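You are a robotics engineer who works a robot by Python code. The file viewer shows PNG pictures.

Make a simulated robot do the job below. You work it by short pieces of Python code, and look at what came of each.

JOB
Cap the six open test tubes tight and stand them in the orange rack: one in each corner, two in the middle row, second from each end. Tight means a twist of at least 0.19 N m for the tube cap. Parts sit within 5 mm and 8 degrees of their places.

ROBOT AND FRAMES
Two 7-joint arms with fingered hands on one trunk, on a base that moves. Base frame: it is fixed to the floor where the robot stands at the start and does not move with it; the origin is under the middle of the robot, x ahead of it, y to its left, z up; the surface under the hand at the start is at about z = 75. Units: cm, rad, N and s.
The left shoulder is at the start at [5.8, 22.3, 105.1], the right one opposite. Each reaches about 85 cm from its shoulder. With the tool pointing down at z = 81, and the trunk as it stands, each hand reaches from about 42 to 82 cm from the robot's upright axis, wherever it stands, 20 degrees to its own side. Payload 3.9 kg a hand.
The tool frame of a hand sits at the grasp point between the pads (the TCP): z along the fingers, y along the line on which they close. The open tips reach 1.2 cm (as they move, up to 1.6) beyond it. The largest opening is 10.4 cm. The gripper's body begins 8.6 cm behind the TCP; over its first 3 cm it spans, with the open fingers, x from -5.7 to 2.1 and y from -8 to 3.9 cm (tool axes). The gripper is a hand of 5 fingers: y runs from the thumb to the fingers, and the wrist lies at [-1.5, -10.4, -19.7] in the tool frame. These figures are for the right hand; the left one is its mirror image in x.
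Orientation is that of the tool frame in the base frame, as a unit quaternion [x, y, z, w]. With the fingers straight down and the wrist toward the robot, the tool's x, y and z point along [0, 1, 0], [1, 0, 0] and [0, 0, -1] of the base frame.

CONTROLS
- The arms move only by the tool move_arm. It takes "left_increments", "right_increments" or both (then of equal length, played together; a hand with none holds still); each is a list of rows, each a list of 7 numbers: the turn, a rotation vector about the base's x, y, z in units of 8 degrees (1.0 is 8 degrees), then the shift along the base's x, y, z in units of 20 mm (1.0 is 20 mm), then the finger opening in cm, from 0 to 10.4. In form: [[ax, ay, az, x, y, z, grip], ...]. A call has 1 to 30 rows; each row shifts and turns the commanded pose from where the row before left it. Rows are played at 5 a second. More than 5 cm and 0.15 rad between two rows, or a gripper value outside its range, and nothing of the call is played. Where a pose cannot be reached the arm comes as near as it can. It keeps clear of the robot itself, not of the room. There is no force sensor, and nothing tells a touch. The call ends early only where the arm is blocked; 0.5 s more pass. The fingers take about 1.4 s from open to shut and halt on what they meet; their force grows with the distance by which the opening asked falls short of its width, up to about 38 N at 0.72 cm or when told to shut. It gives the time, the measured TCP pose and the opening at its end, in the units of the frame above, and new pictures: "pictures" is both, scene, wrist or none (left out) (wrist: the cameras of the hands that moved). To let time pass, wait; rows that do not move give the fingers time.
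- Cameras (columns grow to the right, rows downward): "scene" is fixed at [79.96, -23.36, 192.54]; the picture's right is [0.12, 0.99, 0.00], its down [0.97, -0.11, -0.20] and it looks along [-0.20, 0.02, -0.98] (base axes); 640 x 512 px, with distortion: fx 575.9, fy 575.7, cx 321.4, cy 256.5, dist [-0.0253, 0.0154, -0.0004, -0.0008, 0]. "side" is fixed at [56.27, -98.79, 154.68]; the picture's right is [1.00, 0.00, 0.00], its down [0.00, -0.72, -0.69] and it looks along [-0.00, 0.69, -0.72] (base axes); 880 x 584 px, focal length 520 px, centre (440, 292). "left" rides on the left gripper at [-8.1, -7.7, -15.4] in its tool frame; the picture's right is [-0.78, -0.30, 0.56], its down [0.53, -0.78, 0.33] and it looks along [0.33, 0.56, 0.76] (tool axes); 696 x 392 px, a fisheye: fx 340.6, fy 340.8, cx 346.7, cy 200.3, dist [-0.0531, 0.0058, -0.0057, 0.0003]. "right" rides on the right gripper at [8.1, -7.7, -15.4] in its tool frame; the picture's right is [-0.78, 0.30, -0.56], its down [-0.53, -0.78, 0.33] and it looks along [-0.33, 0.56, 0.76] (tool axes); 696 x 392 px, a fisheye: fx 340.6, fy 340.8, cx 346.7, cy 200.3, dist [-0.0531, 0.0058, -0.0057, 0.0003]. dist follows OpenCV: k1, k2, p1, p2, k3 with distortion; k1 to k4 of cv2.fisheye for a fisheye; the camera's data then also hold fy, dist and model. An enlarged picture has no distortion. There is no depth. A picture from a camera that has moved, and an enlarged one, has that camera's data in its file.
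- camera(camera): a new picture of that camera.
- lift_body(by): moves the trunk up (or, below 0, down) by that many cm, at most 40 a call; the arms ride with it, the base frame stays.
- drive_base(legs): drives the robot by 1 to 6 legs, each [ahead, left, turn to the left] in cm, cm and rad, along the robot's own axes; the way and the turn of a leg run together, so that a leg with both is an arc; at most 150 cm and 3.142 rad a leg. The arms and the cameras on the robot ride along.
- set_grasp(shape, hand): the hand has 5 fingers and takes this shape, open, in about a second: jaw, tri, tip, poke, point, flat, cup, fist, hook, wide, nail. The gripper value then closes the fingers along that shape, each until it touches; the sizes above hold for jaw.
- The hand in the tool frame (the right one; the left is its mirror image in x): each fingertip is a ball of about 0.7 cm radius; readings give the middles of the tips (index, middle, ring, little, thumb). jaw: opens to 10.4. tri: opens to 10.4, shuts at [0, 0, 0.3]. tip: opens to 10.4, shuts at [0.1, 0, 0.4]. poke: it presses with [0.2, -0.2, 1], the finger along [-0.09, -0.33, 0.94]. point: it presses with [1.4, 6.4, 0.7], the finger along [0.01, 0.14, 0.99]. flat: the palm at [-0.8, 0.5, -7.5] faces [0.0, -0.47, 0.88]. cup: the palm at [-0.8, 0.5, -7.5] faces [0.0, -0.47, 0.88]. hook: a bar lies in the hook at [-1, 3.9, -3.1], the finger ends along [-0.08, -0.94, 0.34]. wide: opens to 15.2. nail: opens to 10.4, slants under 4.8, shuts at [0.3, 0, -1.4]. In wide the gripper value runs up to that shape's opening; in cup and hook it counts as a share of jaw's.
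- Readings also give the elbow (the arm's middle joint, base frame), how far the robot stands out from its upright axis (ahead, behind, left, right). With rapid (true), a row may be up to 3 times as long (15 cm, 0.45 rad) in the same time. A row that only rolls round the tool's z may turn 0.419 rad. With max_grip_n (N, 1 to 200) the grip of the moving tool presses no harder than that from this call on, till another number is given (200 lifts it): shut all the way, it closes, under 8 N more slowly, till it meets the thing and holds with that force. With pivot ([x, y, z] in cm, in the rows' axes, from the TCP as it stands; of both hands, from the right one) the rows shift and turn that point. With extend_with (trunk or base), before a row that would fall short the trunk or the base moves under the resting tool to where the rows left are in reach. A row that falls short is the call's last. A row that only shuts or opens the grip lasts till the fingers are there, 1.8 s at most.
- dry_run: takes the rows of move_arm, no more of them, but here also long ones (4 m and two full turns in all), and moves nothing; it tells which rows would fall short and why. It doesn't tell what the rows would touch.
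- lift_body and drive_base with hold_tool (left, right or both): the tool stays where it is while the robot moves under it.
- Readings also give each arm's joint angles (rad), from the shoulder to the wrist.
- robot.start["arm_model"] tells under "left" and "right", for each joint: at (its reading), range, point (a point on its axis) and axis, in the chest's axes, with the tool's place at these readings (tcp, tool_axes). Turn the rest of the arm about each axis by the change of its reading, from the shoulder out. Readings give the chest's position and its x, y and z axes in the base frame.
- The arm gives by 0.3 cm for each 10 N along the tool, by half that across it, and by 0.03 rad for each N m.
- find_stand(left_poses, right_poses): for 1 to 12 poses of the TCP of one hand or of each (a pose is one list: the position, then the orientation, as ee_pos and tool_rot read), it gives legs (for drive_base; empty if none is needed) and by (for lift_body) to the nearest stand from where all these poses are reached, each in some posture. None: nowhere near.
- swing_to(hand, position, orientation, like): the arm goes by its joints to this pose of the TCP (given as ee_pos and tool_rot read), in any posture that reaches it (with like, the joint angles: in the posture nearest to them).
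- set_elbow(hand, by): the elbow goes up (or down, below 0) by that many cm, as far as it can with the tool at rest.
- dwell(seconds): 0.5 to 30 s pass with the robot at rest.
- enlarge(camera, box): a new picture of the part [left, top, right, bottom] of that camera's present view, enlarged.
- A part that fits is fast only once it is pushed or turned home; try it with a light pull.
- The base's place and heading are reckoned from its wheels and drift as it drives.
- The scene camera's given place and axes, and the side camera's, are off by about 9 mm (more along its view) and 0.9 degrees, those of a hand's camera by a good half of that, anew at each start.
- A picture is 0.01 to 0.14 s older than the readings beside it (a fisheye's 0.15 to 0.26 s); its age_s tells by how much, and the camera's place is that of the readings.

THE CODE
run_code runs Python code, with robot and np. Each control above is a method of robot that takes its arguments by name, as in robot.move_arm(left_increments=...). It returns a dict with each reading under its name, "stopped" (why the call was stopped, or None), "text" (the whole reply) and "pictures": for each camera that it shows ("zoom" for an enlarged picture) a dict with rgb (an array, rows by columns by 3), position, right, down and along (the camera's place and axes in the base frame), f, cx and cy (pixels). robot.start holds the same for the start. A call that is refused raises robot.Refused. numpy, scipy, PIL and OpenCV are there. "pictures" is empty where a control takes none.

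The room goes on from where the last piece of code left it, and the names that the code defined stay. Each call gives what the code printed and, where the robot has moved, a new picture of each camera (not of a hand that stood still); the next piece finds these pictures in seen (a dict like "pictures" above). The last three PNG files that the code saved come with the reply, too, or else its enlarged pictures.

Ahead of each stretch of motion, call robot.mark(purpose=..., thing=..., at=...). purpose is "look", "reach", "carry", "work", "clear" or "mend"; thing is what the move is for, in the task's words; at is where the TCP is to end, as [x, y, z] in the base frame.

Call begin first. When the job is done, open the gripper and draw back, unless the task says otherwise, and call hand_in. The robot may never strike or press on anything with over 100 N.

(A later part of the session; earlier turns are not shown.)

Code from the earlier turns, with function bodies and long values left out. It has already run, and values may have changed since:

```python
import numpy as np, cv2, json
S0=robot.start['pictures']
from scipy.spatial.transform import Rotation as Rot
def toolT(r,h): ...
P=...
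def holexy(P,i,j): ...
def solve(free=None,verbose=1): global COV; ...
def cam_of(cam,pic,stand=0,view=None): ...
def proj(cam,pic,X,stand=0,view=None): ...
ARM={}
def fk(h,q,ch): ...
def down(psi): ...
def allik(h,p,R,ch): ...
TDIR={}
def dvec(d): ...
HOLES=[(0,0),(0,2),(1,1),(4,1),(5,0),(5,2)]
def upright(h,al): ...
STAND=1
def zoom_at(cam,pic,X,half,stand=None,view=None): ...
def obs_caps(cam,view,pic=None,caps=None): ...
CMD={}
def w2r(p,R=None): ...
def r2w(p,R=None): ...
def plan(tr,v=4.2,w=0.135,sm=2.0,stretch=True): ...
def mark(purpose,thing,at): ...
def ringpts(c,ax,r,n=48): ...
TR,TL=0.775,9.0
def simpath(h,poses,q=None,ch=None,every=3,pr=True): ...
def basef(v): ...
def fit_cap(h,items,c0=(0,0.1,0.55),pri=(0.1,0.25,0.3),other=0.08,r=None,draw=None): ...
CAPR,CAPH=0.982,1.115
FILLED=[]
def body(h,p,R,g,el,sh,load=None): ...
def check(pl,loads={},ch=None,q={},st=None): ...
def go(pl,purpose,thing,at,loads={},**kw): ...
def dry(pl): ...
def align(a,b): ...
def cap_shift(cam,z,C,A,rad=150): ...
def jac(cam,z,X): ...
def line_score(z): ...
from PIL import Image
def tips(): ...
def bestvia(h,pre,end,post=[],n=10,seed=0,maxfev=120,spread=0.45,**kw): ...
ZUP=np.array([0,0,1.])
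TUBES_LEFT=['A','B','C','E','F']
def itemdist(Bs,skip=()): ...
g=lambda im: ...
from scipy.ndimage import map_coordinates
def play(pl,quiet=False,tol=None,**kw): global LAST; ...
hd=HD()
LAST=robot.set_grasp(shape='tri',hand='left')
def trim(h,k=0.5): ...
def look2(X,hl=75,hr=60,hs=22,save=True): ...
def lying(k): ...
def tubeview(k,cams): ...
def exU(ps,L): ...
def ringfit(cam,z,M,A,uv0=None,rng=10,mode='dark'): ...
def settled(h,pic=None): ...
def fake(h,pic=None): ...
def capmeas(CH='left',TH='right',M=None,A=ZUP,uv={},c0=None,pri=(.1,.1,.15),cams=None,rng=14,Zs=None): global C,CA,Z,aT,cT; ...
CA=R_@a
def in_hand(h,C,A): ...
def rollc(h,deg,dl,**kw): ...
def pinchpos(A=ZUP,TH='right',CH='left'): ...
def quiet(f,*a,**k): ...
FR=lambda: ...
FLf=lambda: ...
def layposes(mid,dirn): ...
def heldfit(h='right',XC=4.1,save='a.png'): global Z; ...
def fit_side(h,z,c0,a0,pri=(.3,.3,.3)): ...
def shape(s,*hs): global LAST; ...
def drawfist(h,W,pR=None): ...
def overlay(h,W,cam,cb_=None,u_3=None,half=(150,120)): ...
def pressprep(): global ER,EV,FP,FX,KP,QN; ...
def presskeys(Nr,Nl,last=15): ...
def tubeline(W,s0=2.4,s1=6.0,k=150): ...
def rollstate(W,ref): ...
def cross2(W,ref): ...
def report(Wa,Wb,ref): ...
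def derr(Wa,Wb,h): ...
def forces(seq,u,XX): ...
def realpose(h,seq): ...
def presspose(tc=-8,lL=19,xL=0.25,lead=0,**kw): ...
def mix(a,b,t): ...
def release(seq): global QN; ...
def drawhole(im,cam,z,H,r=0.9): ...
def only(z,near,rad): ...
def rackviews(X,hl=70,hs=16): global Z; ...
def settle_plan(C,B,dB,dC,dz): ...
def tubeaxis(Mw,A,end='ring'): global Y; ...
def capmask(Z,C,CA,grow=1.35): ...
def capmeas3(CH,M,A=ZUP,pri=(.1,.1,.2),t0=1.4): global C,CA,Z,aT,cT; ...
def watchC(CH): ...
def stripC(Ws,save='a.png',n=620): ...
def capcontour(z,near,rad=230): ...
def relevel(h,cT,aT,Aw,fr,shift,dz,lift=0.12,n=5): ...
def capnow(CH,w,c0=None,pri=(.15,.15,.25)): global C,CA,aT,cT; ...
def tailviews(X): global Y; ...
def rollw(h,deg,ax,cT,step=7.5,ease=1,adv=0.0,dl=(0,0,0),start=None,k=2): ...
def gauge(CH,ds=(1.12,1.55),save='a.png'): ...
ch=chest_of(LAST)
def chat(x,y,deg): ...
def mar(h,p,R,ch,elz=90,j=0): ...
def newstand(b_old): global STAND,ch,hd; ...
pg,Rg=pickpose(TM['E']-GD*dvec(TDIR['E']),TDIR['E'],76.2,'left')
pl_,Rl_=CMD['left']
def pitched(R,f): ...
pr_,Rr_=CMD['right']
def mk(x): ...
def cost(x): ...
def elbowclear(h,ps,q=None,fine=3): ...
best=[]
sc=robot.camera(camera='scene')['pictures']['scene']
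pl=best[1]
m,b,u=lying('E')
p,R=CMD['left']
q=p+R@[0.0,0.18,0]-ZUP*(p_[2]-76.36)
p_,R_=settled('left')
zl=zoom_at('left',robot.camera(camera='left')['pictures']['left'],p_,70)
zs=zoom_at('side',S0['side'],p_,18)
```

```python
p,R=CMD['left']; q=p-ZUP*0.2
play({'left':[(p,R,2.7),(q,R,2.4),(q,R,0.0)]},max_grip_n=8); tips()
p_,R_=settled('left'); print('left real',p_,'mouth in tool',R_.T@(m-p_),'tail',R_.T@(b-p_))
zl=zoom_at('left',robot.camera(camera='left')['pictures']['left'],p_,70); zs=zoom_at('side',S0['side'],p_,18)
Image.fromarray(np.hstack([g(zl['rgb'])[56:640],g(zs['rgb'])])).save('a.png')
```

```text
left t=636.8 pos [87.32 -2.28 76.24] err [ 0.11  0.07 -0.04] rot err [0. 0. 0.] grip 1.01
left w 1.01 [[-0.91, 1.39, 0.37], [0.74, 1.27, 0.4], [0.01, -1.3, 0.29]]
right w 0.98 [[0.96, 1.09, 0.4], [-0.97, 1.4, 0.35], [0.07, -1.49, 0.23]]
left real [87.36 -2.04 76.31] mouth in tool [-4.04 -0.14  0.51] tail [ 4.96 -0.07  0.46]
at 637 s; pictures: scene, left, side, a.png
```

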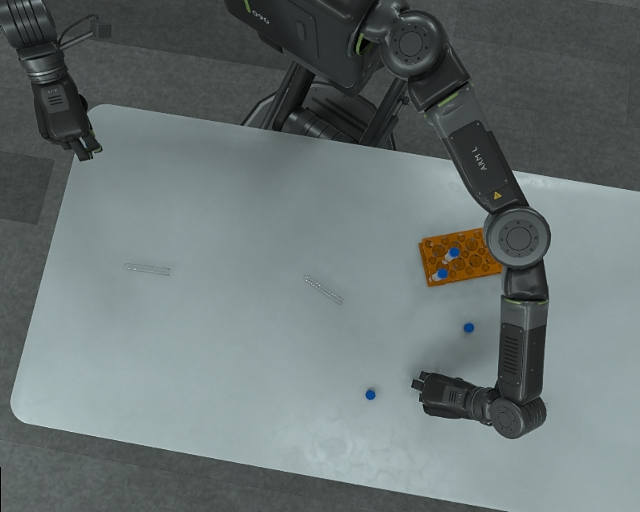

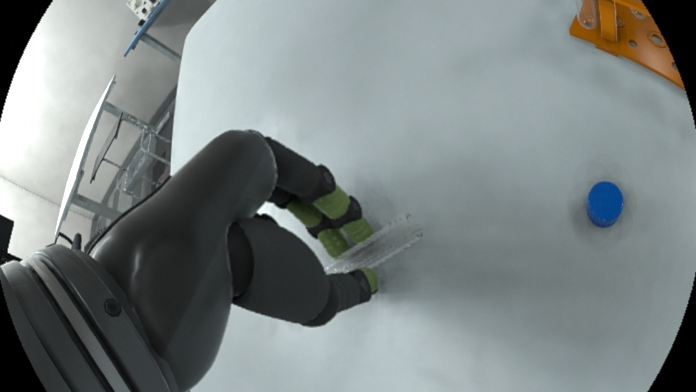

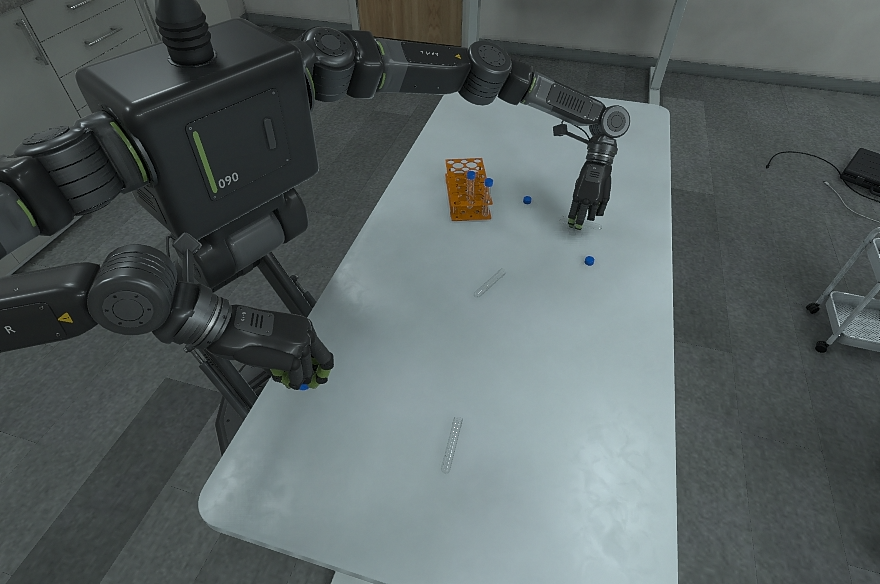

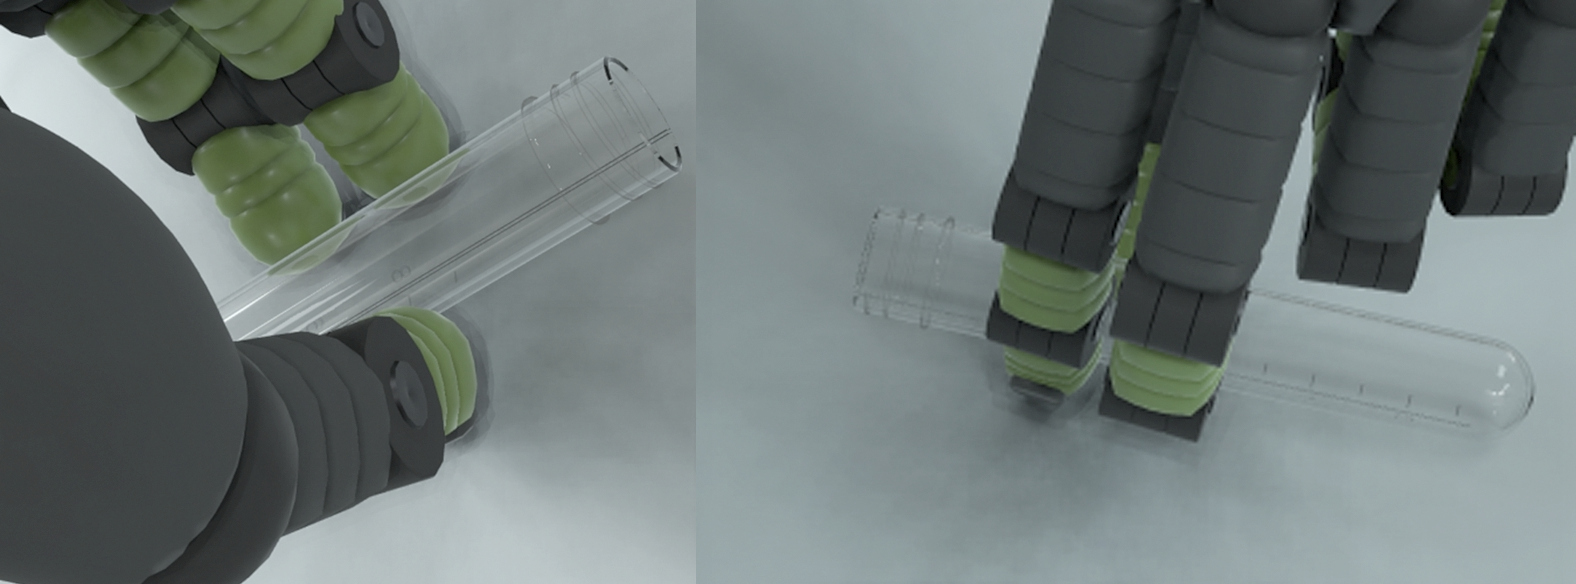

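```python
pl_,Rl_=CMD['left']; TG=np.array([0,-0.03,0.45]); LOADL={'left':((-4.05,0,.45),(5,0,.45))}; opts={}
for Wb,al in (([46,-3,89],-90),([46,-3,89],-102),([46,-3,89],-112)):
    Wx=basef(Wb); LU=upright('left',hd+al); pU=Wx-LU@TG
    pre=[(pl_+ZUP*0.5,Rl_,0.0,2),(pl_+ZUP*3.0,Rl_,0.0,2),(basef([56,32,87]),down(hd-32),0.0)]
    wl=quiet(bestvia,'left',pre,(pU,LU,0.0),n=6,elz=96,extra=exU,maxfev=90,spread=0.3)
    pl=plan({'left':wl},sm=2); print(Wb,al,len(pl['left'])); Bs=check(pl,loads=LOADL); opts[al]=wl; print('elbow',elbowclear('left',pl['left'],fine=1).min())
    L=simpath('left',pl['left'],pr=False); print(np.array([l[0] for l in L])[-14::2,4:].round(2).tolist())
```

```text
[46, -3, 89] -90 28
left: arm-table 8.0 hand-table -0.2 rack 7.8(row 27) joint margin 0.44(j5) maxdq 0.26 ikerr 0.000 end q [ 1.07  0.71 -1.72  1.8   1.7   0.48  0.92] elbow [ 64.  -4. 100.]
left-right clearance [33.6 33.6 33.6 33.6 33.6 33.6 33.6 33.6 33.6 33.6 33.6 33.6 33.6 33.6 33.6 33.6 33.6 33.3 30.5 27.9 25.4 23.  20.8 18.5 16.4 14.3 12.7 12.2]
elbow 4.190616049674082
[[1.64, -0.74, -0.03], [1.7, -0.66, 0.19], [1.71, -0.54, 0.44], [1.68, -0.35, 0.68], [1.67, -0.1, 0.8], [1.73, 0.23, 0.86], [1.71, 0.45, 0.91]]
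[46, -3, 89] -102 30
left: arm-table 8.0 hand-table -0.2 rack 13.6(row 29) joint margin 0.44(j5) maxdq 0.26 ikerr 0.000 end q [ 1.31  0.65 -2.    1.65  1.26  0.57  1.52] elbow [ 66.  -8. 104.]
left-right clearance [33.6 33.6 33.6 33.6 33.6 33.6 33.6 33.6 33.6 33.6 33.6 33.6 33.6 33.6 33.6 33.6 31.8 28.5 24.6 21.6 20.  18.8 17.6 16.6 15.6 14.6 13.8 12.9 12.4 12.2]
elbow 13.719581158953424
[[1.33, -0.63, 0.46], [1.0, -0.62, 0.95], [0.92, -0.52, 1.16], [1.05, -0.31, 1.17], [1.32, -0.01, 1.1], [1.29, 0.34, 1.35], [1.27, 0.54, 1.5]]
[46, -3, 89] -112 28
left: arm-table 8.0 hand-table -0.2 rack 3.0(row 26) joint margin 0.31(j5) maxdq 0.26 ikerr 0.000 end q [ 0.71  0.56 -1.02  1.5   2.55 -0.57 -0.18] elbow [59. -4. 92.]
left-right clearance [33.6 33.6 33.6 33.6 33.6 33.6 33.6 33.6 33.6 33.6 33.6 33.6 33.6 33.6 33.6 33.6 32.5 28.9 25.6 23.4 21.6 19.9 18.2 16.6 15.1 13.6 12.5 12.2]
elbow 3.759798926941484
[[1.62, -0.75, -0.01], [1.64, -0.7, 0.26], [1.67, -0.61, 0.48], [1.92, -0.51, 0.36], [2.18, -0.48, 0.16], [2.4, -0.5, -0.03], [2.54, -0.56, -0.16]]
at 637 s; pictures: none, as the robot has not moved
```

```python
p_,R_=settled('right'); C=p_+R_@[-0.1,0,0.55]
w={'right':zoom_at('right',robot.camera(camera='right')['pictures']['right'],C,34),'side':zoom_at('side',S0['side'],C,14)}
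cT,aT,ims=fit_cap('right',[('right',w['right'])],c0=(-0.12,-0.02,0.55),pri=(.15,.15,.15),r=fake('right')); Image.fromarray(np.hstack([g(w['right']['rgb'])[56:640],g(w['side']['rgb'])])).save('a.png')
def cappose(Cw,psi,ax=ZUP,h='right'):
    R=down(hd+psi); R=align(R@aT,ax)@R; return w2r(Cw)-R@cT,R
SC=np.array([56.27,-98.79,154.68]); shR=ch[0]+ch[1]@ARM['right']['pt'][1]
for Wb in([46,-3,89],[48,2,89],[44,4,89]):
  Wx=r2w(basef(Wb))
  for psi in(140,155,170,185):
    p,R=cappose(Wx+ZUP*5,psi); o=allik('right',p,R,ch)
    if o is None: print(Wb,psi,'none'); continue
    k=np.where(o[2][:,2]>100,o[1][0,0],-9).argmax(); b_,a_=body('right',p,R,1.0,o[2][k],shR); S=np.vstack([b_,a_]); S=S[S[:,2]>p[2]+5]; X=Wx+ZUP*4; d_=(SC-X)/np.linalg.norm(SC-X)
    print(Wb,psi,'margin %.2f'%o[1][0,0,k],'sight clearance %.1f'%(np.linalg.norm(np.cross(S[:,:3]-X,d_),axis=1)-S[:,3]).min())
```

```text
cap centre [-0.25  0.05  0.8 ] +- [0.01 0.01 0.02] tilt deg (x,y) [ 2.5 -1.8] +- [1.  1.5] shifts [-0.  0.] cost 144.0
[46, -3, 89] 140 margin 0.49 sight clearance -0.6
[46, -3, 89] 155 margin 0.39 sight clearance -0.1
[46, -3, 89] 170 margin 0.31 sight clearance 0.9
[46, -3, 89] 185 margin 0.25 sight clearance -0.4
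[48, 2, 89] 140 margin 0.46 sight clearance -0.4
[48, 2, 89] 155 margin 0.34 sight clearance 0.4
[48, 2, 89] 170 margin 0.22 sight clearance 0.7
[48, 2, 89] 185 margin 0.15 sight clearance 0.3
[44, 4, 89] 140 margin 0.55 sight clearance -0.1
[44, 4, 89] 155 margin 0.41 sight clearance 0.5
[44, 4, 89] 170 margin 0.32 sight clearance 1.5
[44, 4, 89] 185 margin 0.24 sight clearance 1.0
at 637 s; pictures: a.png
```

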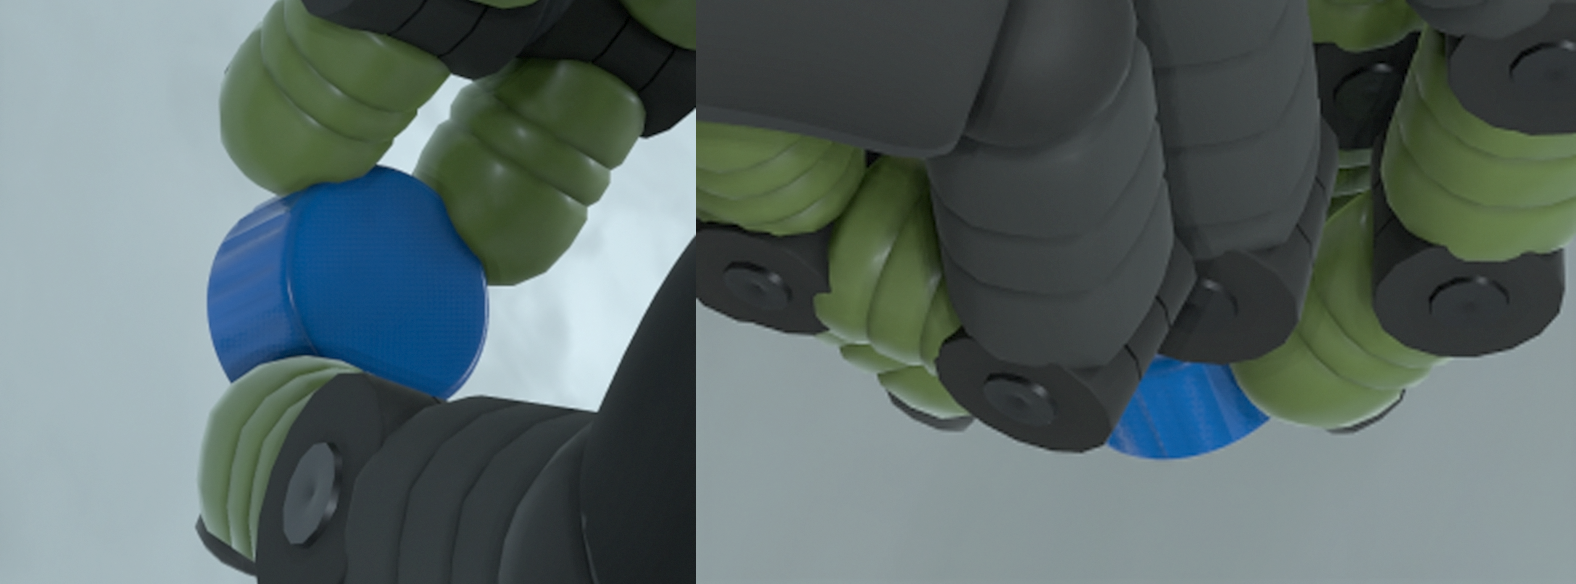

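```python
z=w['right']; pts,fr=capcontour(z,np.array([348,290.])); im=g(z['rgb'].copy())
for q,f_1 in zip(pts,fr): cv2.circle(im,tuple(q.astype(int)),1,(255,0,0) if f_1 else (255,255,0),-1)
Image.fromarray(np.hstack([im,cv2.resize(g(ims[0]),(696,696))])).save('a.png'); print(z['rgb'][400,400],z['rgb'][300,150],z['rgb'][420,380])
```

```text
[  2  49 102] [147 170 176] [ 3 46 93]
at 637 s; pictures: a.png
```

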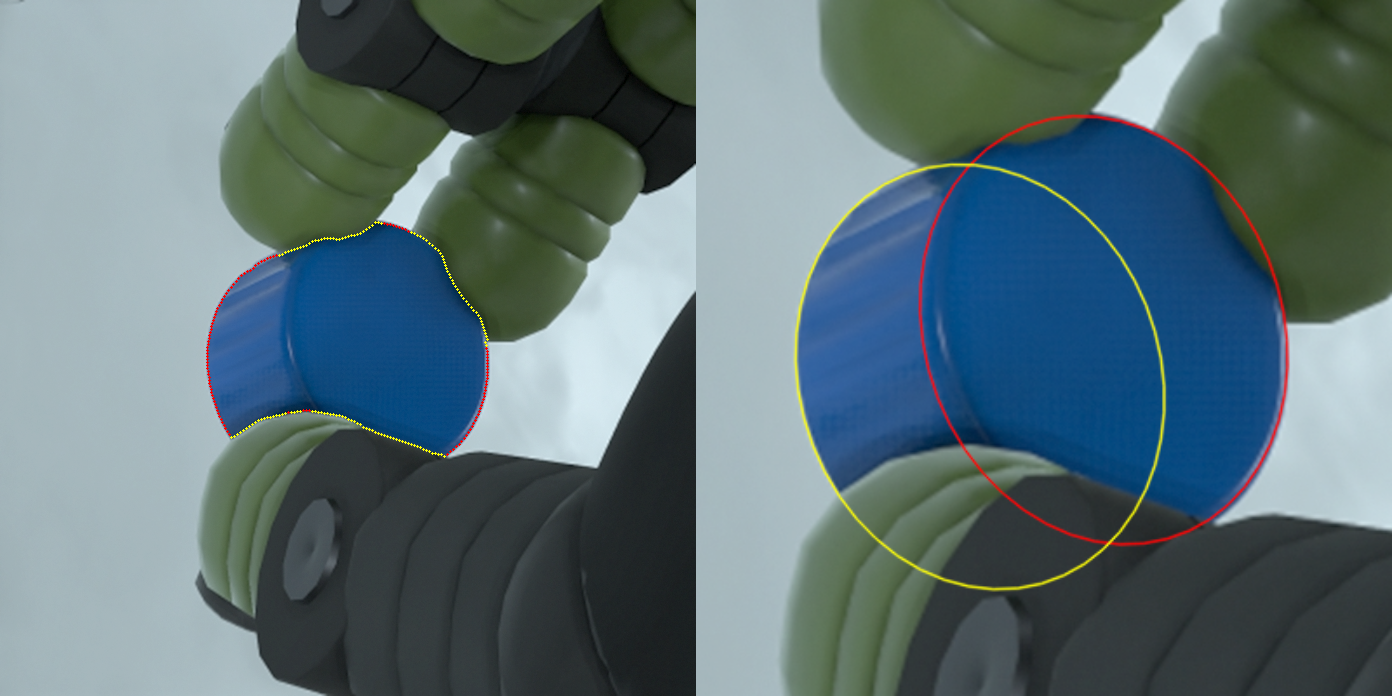

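```python
def capcontour(z,near,rad=230):
    im=cv2.GaussianBlur(z['rgb'].astype(np.float32),(0,0),0.6); b=(im[...,2]-im[...,0])/np.maximum(im[...,2],1)
    m=((b>0.45)&(im[...,2]>35)&(im[...,2]>im[...,1]+8)); shine=(im[...,2]-im[...,1]>np.maximum(14,0.13*im[...,2]))&(im[...,2]-im[...,0]>np.maximum(18,0.2*im[...,2]))
    shine=cv2.morphologyEx(shine.astype(np.uint8),cv2.MORPH_ERODE,np.ones((3,3)))>0; n,lab=cv2.connectedComponents((shine|m).astype(np.uint8)); shine&=np.isin(lab,np.unique(lab[m]))
    m=cv2.morphologyEx((m|shine).astype(np.uint8),cv2.MORPH_CLOSE,np.ones((3,3)))
    n,lab,st,ce=cv2.connectedComponentsWithStats(m); ok=[i for i in range(1,n) if st[i,4]>100 and np.linalg.norm(ce[i]-near)<rad]
    if not ok: return None
    big=max(st[i,4] for i in ok); ok=[i for i in ok if st[i,4]>0.08*big]
    c=np.vstack([max(cv2.findContours((lab==i).astype(np.uint8),cv2.RETR_EXTERNAL,cv2.CHAIN_APPROX_NONE)[0],key=len)[:,0] for i in ok])
    dark=cv2.erode(((im.max(-1)<62)&(m==0)).astype(np.uint8),np.ones((3,3)))>0
    occ=(((im[...,1]>im[...,2]+8)&(im[...,1]>im[...,0]+5))|(im.max(-1)<36)|dark).astype(np.uint8); occ=cv2.dilate(occ,np.ones((15,15)))
    c=c[::3]; return c.astype(float),occ[c[:,1],c[:,0]]==0
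cT,aT,ims=fit_cap('right',[('right',w['right'])],c0=(-0.12,-0.02,0.55),pri=(.15,.15,.15),r=fake('right')); Image.fromarray(g(ims[0])).save('a.png')
W=basef([45,1,89]); LU=upright('left',hd-97); pU=W-LU@TG
pre=[(pl_+ZUP*0.5,Rl_,0.0,2),(pl_+ZUP*3.0,Rl_,0.0,2),(basef([56,32,87]),down(hd-32),0.0)]
wl=quiet(bestvia,'left',pre,(pU,LU,0.0),n=6,elz=98,extra=exU,maxfev=90,spread=0.3)
pRh,RR=cappose(r2w(W)+ZUP*(4.05+2.3),172); pr_,Rr_=CMD['right']
wr=[((pr_+pRh)/2+ZUP*2.5,down(hd+115),0.0,14),(pRh+ZUP*3+(pr_-pRh)*[0.3,0.3,0],RR,0.0,12),(pRh,RR,0.0,4)]
pl=plan({'right':wr,'left':wl},sm=2); Bs=check(pl,loads=LOADL); itemdist(Bs,skip=('E',)); d=dry(pl); print('elbow',elbowclear('left',pl['left'],fine=1).min())
L=simpath('left',pl['left'],pr=False); print(np.array([l[0] for l in L])[-14::2,4:].round(2).tolist())
```

```text
cap centre [-0.24  0.04  0.78] +- [0.01 0.01 0.02] tilt deg (x,y) [ 2.1 -0.7] +- [0.9 1.4] shifts [0. 0.] cost 3.9
left: arm-table 8.0 hand-table -0.2 rack 12.0(row 32) joint margin 0.44(j5) maxdq 0.24 ikerr 0.000 end q [ 1.26  0.78 -1.96  1.76  1.33  0.57  1.39] elbow [ 66.  -3. 104.]
right: arm-table 33.6 hand-table 19.9 rack 47.5(row 32) joint margin 0.09(j6) maxdq 0.12 ikerr 0.000 end q [ 1.68  0.06 -1.59  0.99  2.18 -1.89 -1.96] elbow [ 30. -59. 115.]
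left-right clearance [33.6 33.6 33.6 33.6 33.6 33.6 33.6 33.6 33.6 33.6 33.6 33.6 33.6 33.6 33.6 31.2 28.8 27.3 25.9 24.5 23.2 21.9 20.7 19.7 17.7 15.8 14.  11.7  8.8  5.7  2.9  1.5  1.3]
left to loose parts 4.2 (row 9)
right to loose parts 19.7 (row 32)
rows 32 | every row is in reach
elbow 12.197208083303748
[[1.57, -0.53, 0.31], [1.39, -0.39, 0.68], [1.13, -0.28, 1.08], [1.26, -0.11, 1.08], [1.36, 0.2, 1.18], [1.34, 0.4, 1.31], [1.33, 0.55, 1.38]]
at 637 s; pictures: scene, side, a.png
```

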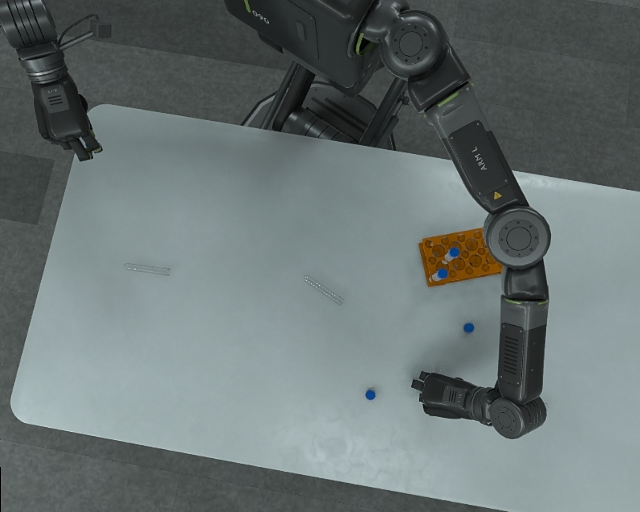

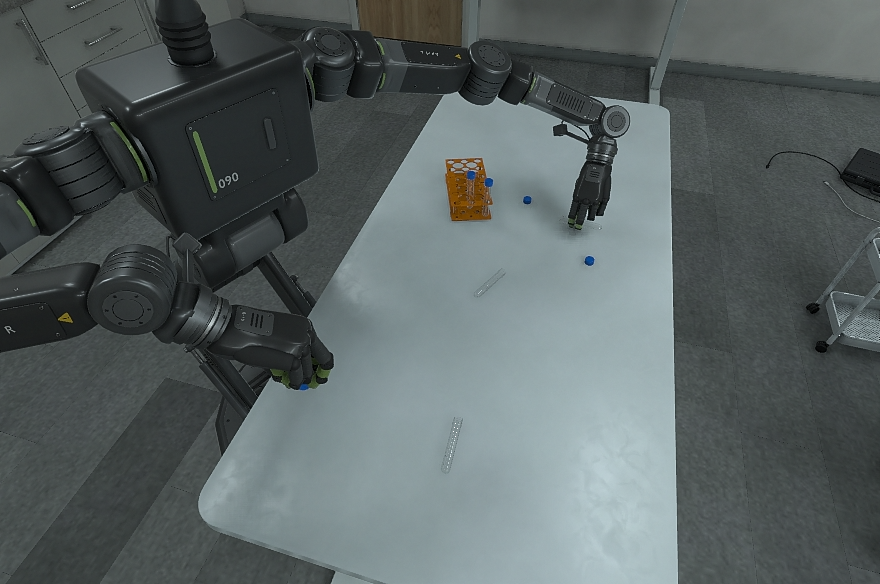

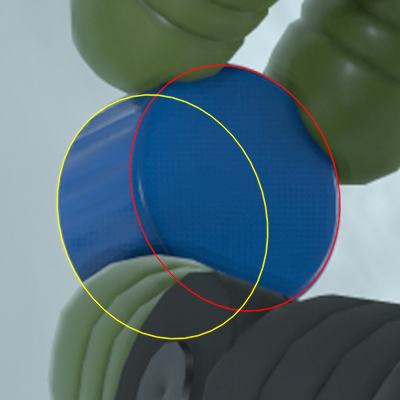

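```python
k=next(i for i,x in enumerate(pl['left']) if x[0][2]>pl_[2]+1.0); TUBES_LEFT.remove('E')
go({h:v[:k+1] for h,v in pl.items()},'carry','test tube and its cap',pU); tips()
F=np.array(LAST['left_fingertips']); gap=(F[0,1]+F[1,1])/2-F[4,1]; print(gap); assert 2.4<gap<2.9
play({h:v[k:] for h,v in pl.items()}); tips(); print(LAST['left_joint angles'],LAST['right_joint angles'],LAST['left_elbow'],LAST['right_elbow'])
p_,R_=settled('left'); M=p_+R_@(TG+[-4.05,0,0]); A=-R_[:,0]
Z=look2(M+ZUP*0.8,hl=70,hr=70,hs=16); print({k:proj(k,Z[k],M,STAND)[0] for k in('left','right','side')})
```

```text
rows 4 | every row is in reach
right t=638.3 pos [ 38.95 -59.11  98.46] err [ 0.07  0.13 -0.05] rot err [ 0. -0. -0.] grip 0.98
left t=638.3 pos [87.16 -2.26 77.25] err [-0.05  0.09 -0.09] rot err [0. 0. 0.] grip 1.06
left w 1.06 [[-0.91, 1.39, 0.37], [0.74, 1.27, 0.4], [0.01, -1.3, 0.29]]
right w 0.98 [[0.96, 1.09, 0.4], [-0.97, 1.4, 0.35], [0.07, -1.49, 0.23]]
2.63
right t=644.4 pos [ 51.43 -48.62  95.96] err [-0.03  0.15 -0.18] rot err [-0.  0.  0.] grip 0.98
left t=644.4 pos [ 52.12 -48.23  88.9 ] err [ 0.16  0.1  -0.1 ] rot err [-0. -0. -0.] grip 0.94
left w 0.94 [[-0.85, 1.22, 0.42], [0.78, 1.18, 0.43], [0.01, -1.3, 0.29]]
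right w 0.98 [[0.96, 1.09, 0.4], [-0.97, 1.4, 0.35], [0.07, -1.49, 0.23]]
[1.269, 0.792, -1.963, 1.772, 1.326, 0.571, 1.396] [1.672, 0.061, -1.56, 1.011, 2.159, -1.899, -1.932] [65.89, -2.96, 104.72] [29.33, -59.47, 115.06]
{'left': array([260.52, 376.78]), 'right': array([324.93, 338.91]), 'side': array([448.09, 335.25])}
at 644 s; pictures: scene, right, left, side, a.png, b.png
```

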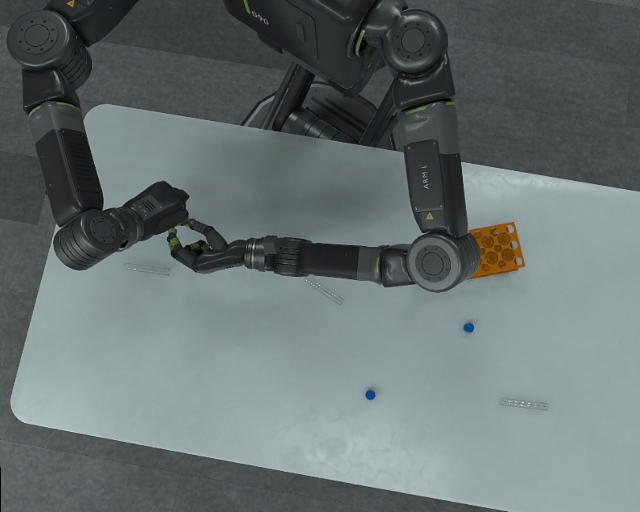

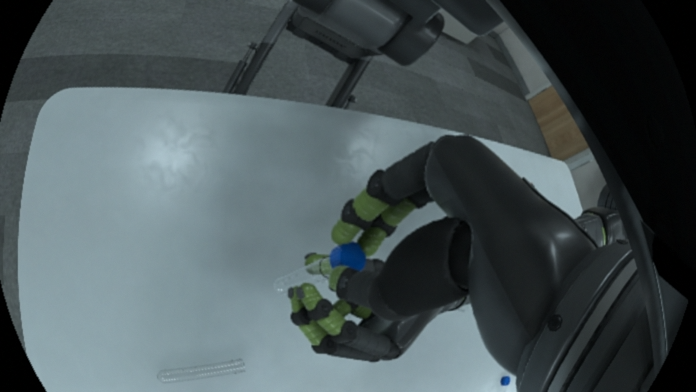

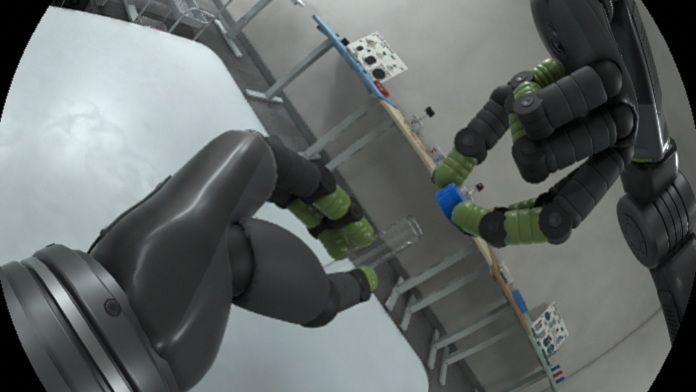

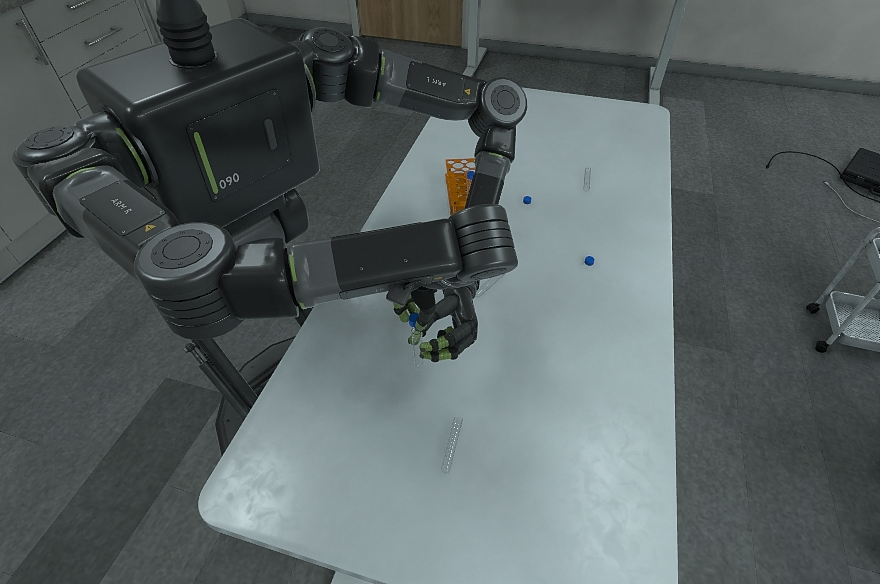

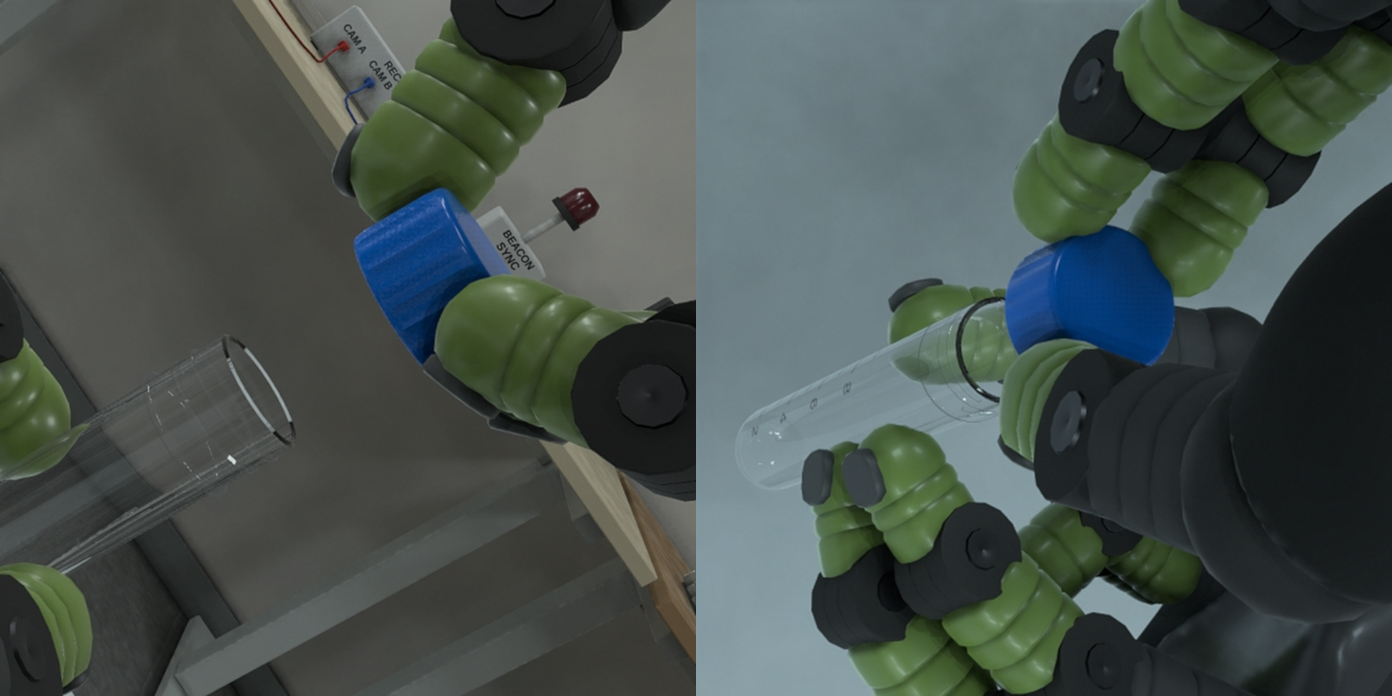

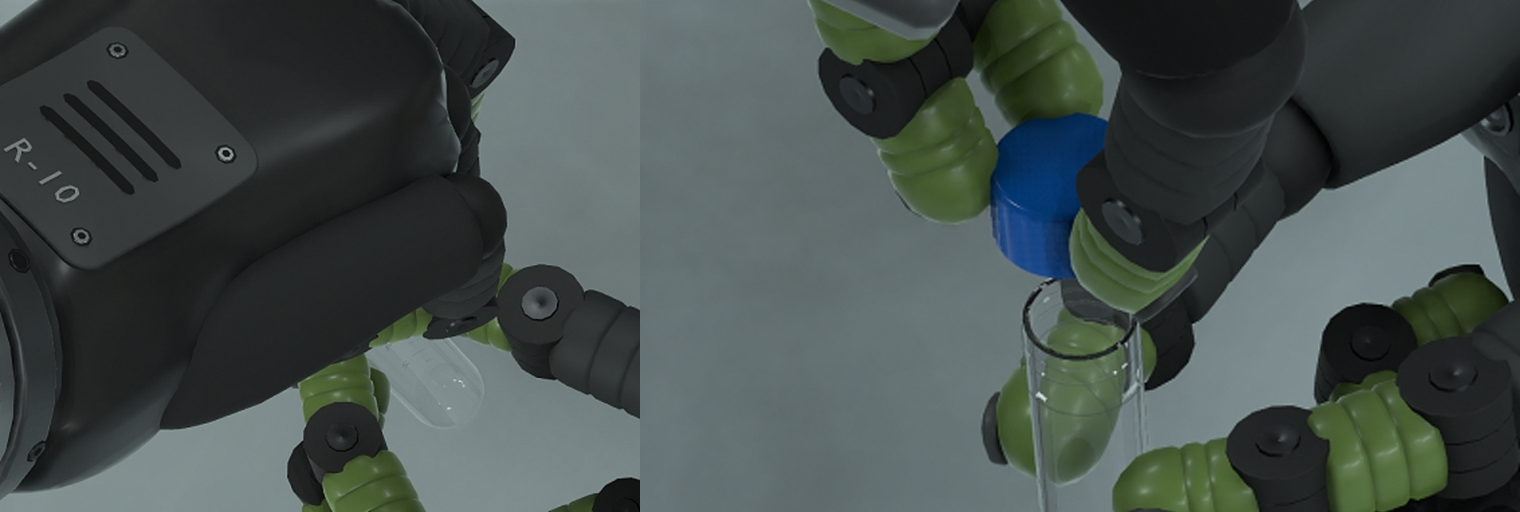

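```python
p_,R_=settled('right'); C=p_+R_@cT; cT=np.array([-0.15,0,0.65])
D,man=capmeas('right','left',M,A,uv={'left':(260,390),'right':(304,350),'side':(441,351)},Zs=capmask(Z,C,ZUP,1.6),pri=(.15,.15,.2)); Mw=C-CA*CAPH/2-D; print('mouth',Mw,'cap axis',np.degrees(CA[:2]),'nominal tube axis',np.degrees(A[:2]))
import shutil; shutil.copy('a.png','b.png')
Y={k:zoom_at(k,robot.camera(camera=k)['pictures'][k],Mw-A*3.0,70) for k in('left','right')}; Y['side']=zoom_at('side',S0['side'],Mw-A*4.3,30); Y['scene']=zoom_at('scene',S0['scene'],Mw-A*6,22); ims=[]
for k in('left','right','side'):
    s=ringfit(k,Y[k],Mw,A,None,24); Y[k+'s']=s; im=g(Y[k]['rgb'].copy())
    for q in proj(k,Y[k],np.vstack([ringpts(Mw-A*t,A,TR,24) for t in(0,4.05,9)]),STAND)+s: cv2.circle(im,tuple(np.round(q).astype(int)),1,(255,0,0),-1)
    ims.append(im[56:640] if k!='side' else im[:,148:732])
Image.fromarray(np.hstack(ims)).save('a.png'); in_hand('left',Mw,A)
```

```text
cap centre [-0.15 -0.08  0.57] +- [0.04 0.05 0.08] tilt deg (x,y) [-0.3  2.7] +- [0.4 0.4] shifts [ 0.12  0.25 -0.    0.   -0.14 -0.08] cost 10.9
left cap shift [ 8.6 18.8] ring shift [-0.  13.7]
right cap shift [-0.1  0.2] ring shift [-16.4  10.6]
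side cap shift [-10.8  -6.5] ring shift [-7.6 14.7]
correction [-0.02  0.27  0.08] resid px [1.9 1.6 0.4 0.7 1.8 1.5] | rim - mouth [-0.08 -0.02  1.85] gap 1.85 lateral [-0.08 -0.02  0.  ]
mouth [ 51.97 -48.64  92.95] cap axis [-0.32  4.37] nominal tube axis [ 0.02 -0.01]
tube in left [0.   0.19 0.61] axis [-1. -0. -0.] cap at x=-3.97
at 644 s; pictures: b.png, a.png
```

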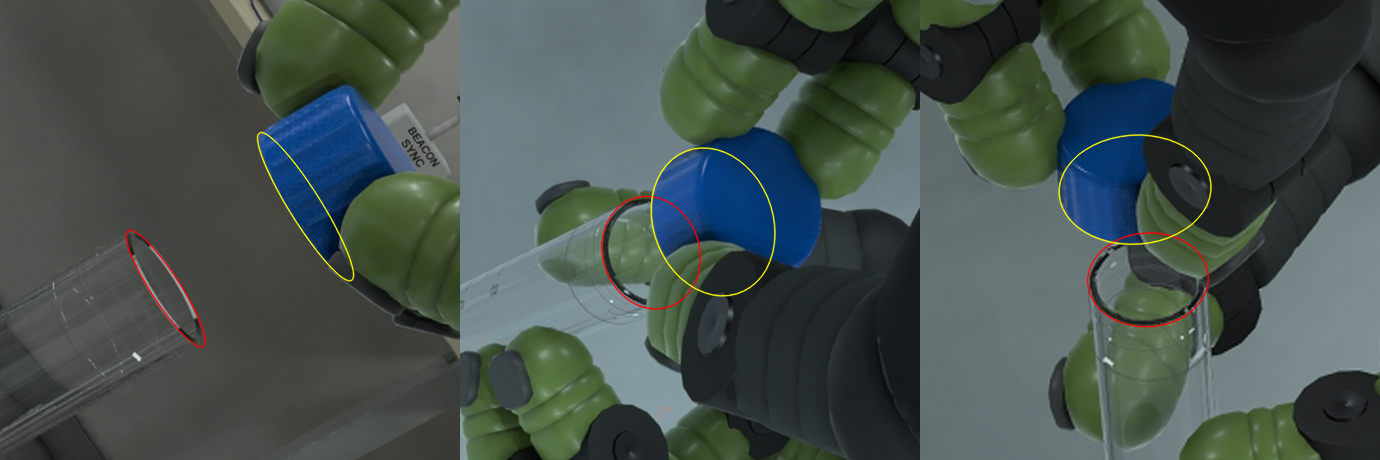

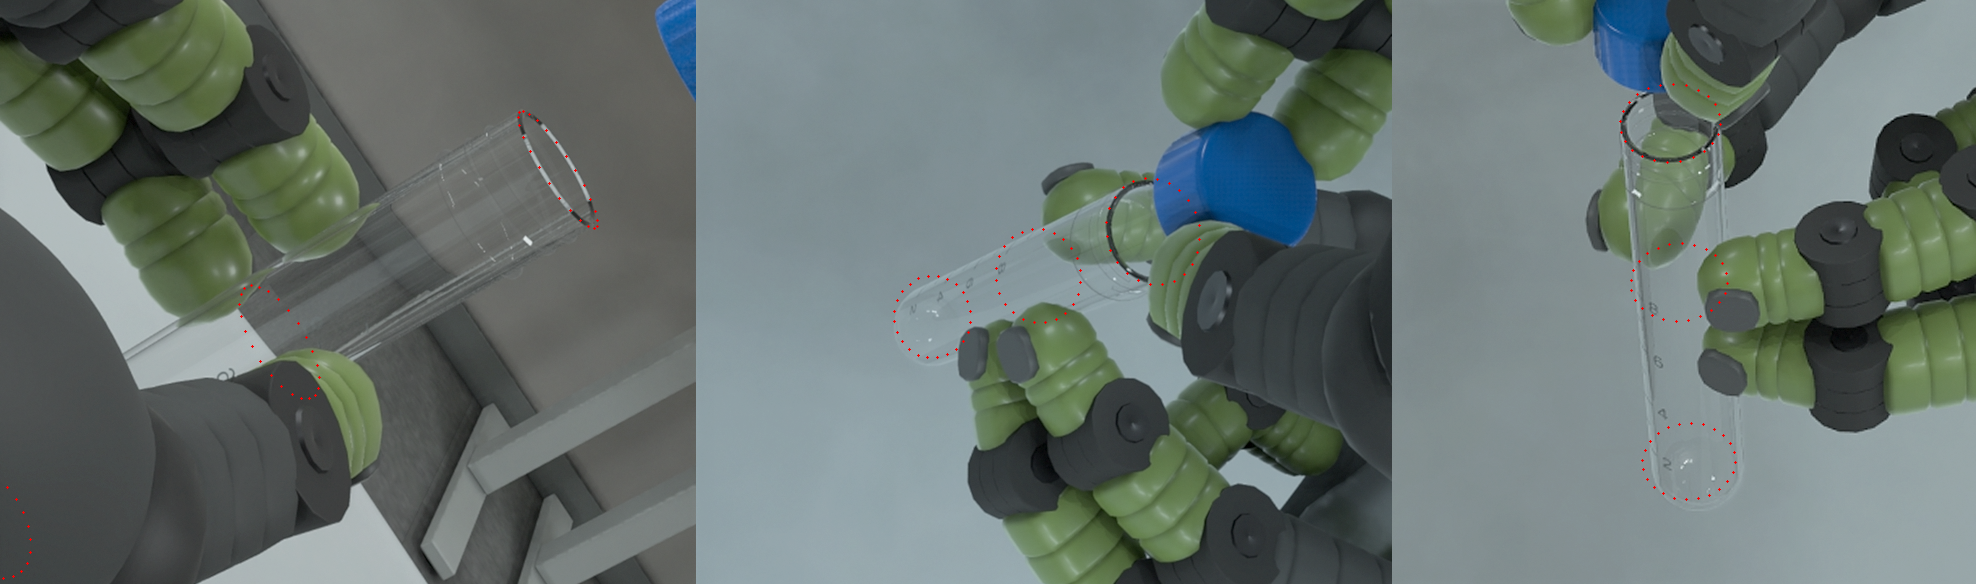

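```python
A=np.array([-0.015,0.005,1]); A/=np.linalg.norm(A)
L_=relevel('right',cT,aT,A,1.0,-D*[1,1,0]+A*[1,1,0]*0.4,-(D[2]-0.42),lift=0,n=5)
r=go({'right':L_},'work','tube cap',L_[-1][0]); tips()
def collarfit(cam,z,M,A,s0=(0,0),rng=14,r=0.855,d=1.22):
    X=M-A*d; pc,_=cam_of(cam,z,STAND,None); Rg=ringpts(X,A,r,160); U=proj(cam,z,Rg,STAND); v=(X-pc)/np.linalg.norm(X-pc); vis=((Rg-X)@v)<0.15*r*np.sqrt(1-(A@v)**2)
    G,bad=line_score(z); tt=np.roll(U,-1,0)-np.roll(U,1,0); n=np.c_[tt[:,1],-tt[:,0]]; n/=np.linalg.norm(n,axis=1)[:,None]
    def sc(s):
        q=U+s; vv=[map_coordinates(G,(q+k*2.5*n)[:,::-1].T,order=1) for k in(0,1,-1)]; ok=(map_coordinates(bad,q[:,::-1].T,order=0,cval=1)<.5)&vis
        return (np.clip(np.minimum(vv[1],vv[2])-vv[0],0,6)*ok).sum()
    s0=np.array(s0,float); v,a,b=max((sc(s0+[a,b]),a,b) for a in np.arange(-rng,rng+1,1.5) for b in np.arange(-rng,rng+1,1.5))
    v,a,b=max((sc(s0+[x,y]),x,y) for x in np.arange(a-1.5,a+1.6,.5) for y in np.arange(b-1.5,b+1.6,.5)); return s0+[a,b],(U+s0+[a,b])[vis],v
def fine(CH,Mw,A,mouth=('left','right','side'),collar=(),hl=40,hs=19,rng=26):
    global Z,C,CA,cT,aT,FS
    Z={k:zoom_at(k,robot.camera(camera=k)['pictures'][k],Mw,hl) for k in('left','right')}; Z['side']=zoom_at('side',S0['side'],Mw,hs)
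    rl=fake(CH); p,R=r2w(*toolT(rl,CH)); Zm=capmask(Z,p+R@cT,R@aT,1.6); cT,aT,_=fit_cap(CH,[(k,Zm[k]) for k in Z],c0=cT,pri=(.06,.06,.08),other=0.25,r=rl); C=p+R@cT; CA=R@aT; rim=C-CA*CAPH/2
    Js=[];bs=[];ims=[];FS={}
    for cam,z in Z.items():
        sc_=cap_shift(cam,Zm[cam],C,CA,rad=260); J=jac(cam,z,rim); Jm=jac(cam,z,Mw); im=g(z['rgb'].copy()); s=cam+' cap %s'%sc_.round(1); sm=None
        def dots(U,col):
            for q in U: cv2.circle(im,tuple(np.round(q).astype(int)),1,col,-1)
        dots(proj(cam,z,ringpts(rim,CA,CAPR,50),STAND)+sc_,(255,255,0))
        if cam in mouth: sm=ringfit(cam,z,Mw,A,None,rng); dots(proj(cam,z,ringpts(Mw,A,TR-0.04,50),STAND)+sm,(255,0,0)); s+=' mouth %s'%sm.round(1)
        sk,U,v=collarfit(cam,z,Mw,A,sc_ if sm is None else sm,rng=rng if sm is None else 10); dots(U[::3],(0,255,0)); s+=' collar %s (%.0f)'%(sk.round(1),v); FS[cam]=(sm,sk,sc_); print(s)
        use=sk if cam in collar else sm
        if use is not None: Js.append(J); bs.append(sc_-J@np.linalg.pinv(Jm)@use)
        ims.append(cv2.resize(im[98:598,98:598],(640,640)) if cam!='side' else cv2.resize(im[42:542,190:690],(640,640)))
    J=np.vstack(Js); b=np.concatenate(bs); d=np.linalg.lstsq(np.vstack([J/1.5,np.eye(3)/0.3]),np.r_[b/1.5,0,0,0],rcond=None)[0]; D=rim-Mw+d
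    print('resid px',(J@d-b).round(1),'| gap %.2f'%(D@A),'lateral',(D-(D@A)*A).round(3),'cap axis',np.degrees(CA[:2]).round(1)); Image.fromarray(np.hstack(ims)).save('a.png'); return D
np.set_printoptions(precision=3); D=fine('right',Mw,A)
```

```text
rows 4 | every row is in reach
right t=645.8 pos [ 51.38 -48.66  94.57] err [-0.14  0.16 -0.13] rot err [-0.    0.01  0.  ] grip 0.98
left w 0.94 [[-0.85, 1.22, 0.42], [0.78, 1.18, 0.43], [0.01, -1.3, 0.29]]
right w 0.98 [[0.96, 1.09, 0.4], [-0.97, 1.4, 0.35], [0.07, -1.49, 0.23]]
cap centre [-0.141 -0.086  0.562] +- [0.023 0.027 0.046] tilt deg (x,y) [-0.4  3.2] +- [0.2 0.2] shifts [ 0.052  0.12  -0.    -0.    -0.037 -0.09 ] cost 7.9
left cap [ 6.4 14.8] mouth [13.  24.5] collar [20.5 13.5] (71)
right cap [-0. -0.] mouth [-11.5 -23. ] collar [ -0.5 -28. ] (151)
side cap [-3.8 -9.3] mouth [-22.  -8.] collar [-20.5 -18. ] (191)
resid px [-5.4 -5.3 -0.4 -6.7 -2.3 -1.5] | gap 0.43 lateral [0.027 0.061 0.   ] cap axis [-0.7  0.7]
at 646 s; pictures: scene, right, side, a.png
```

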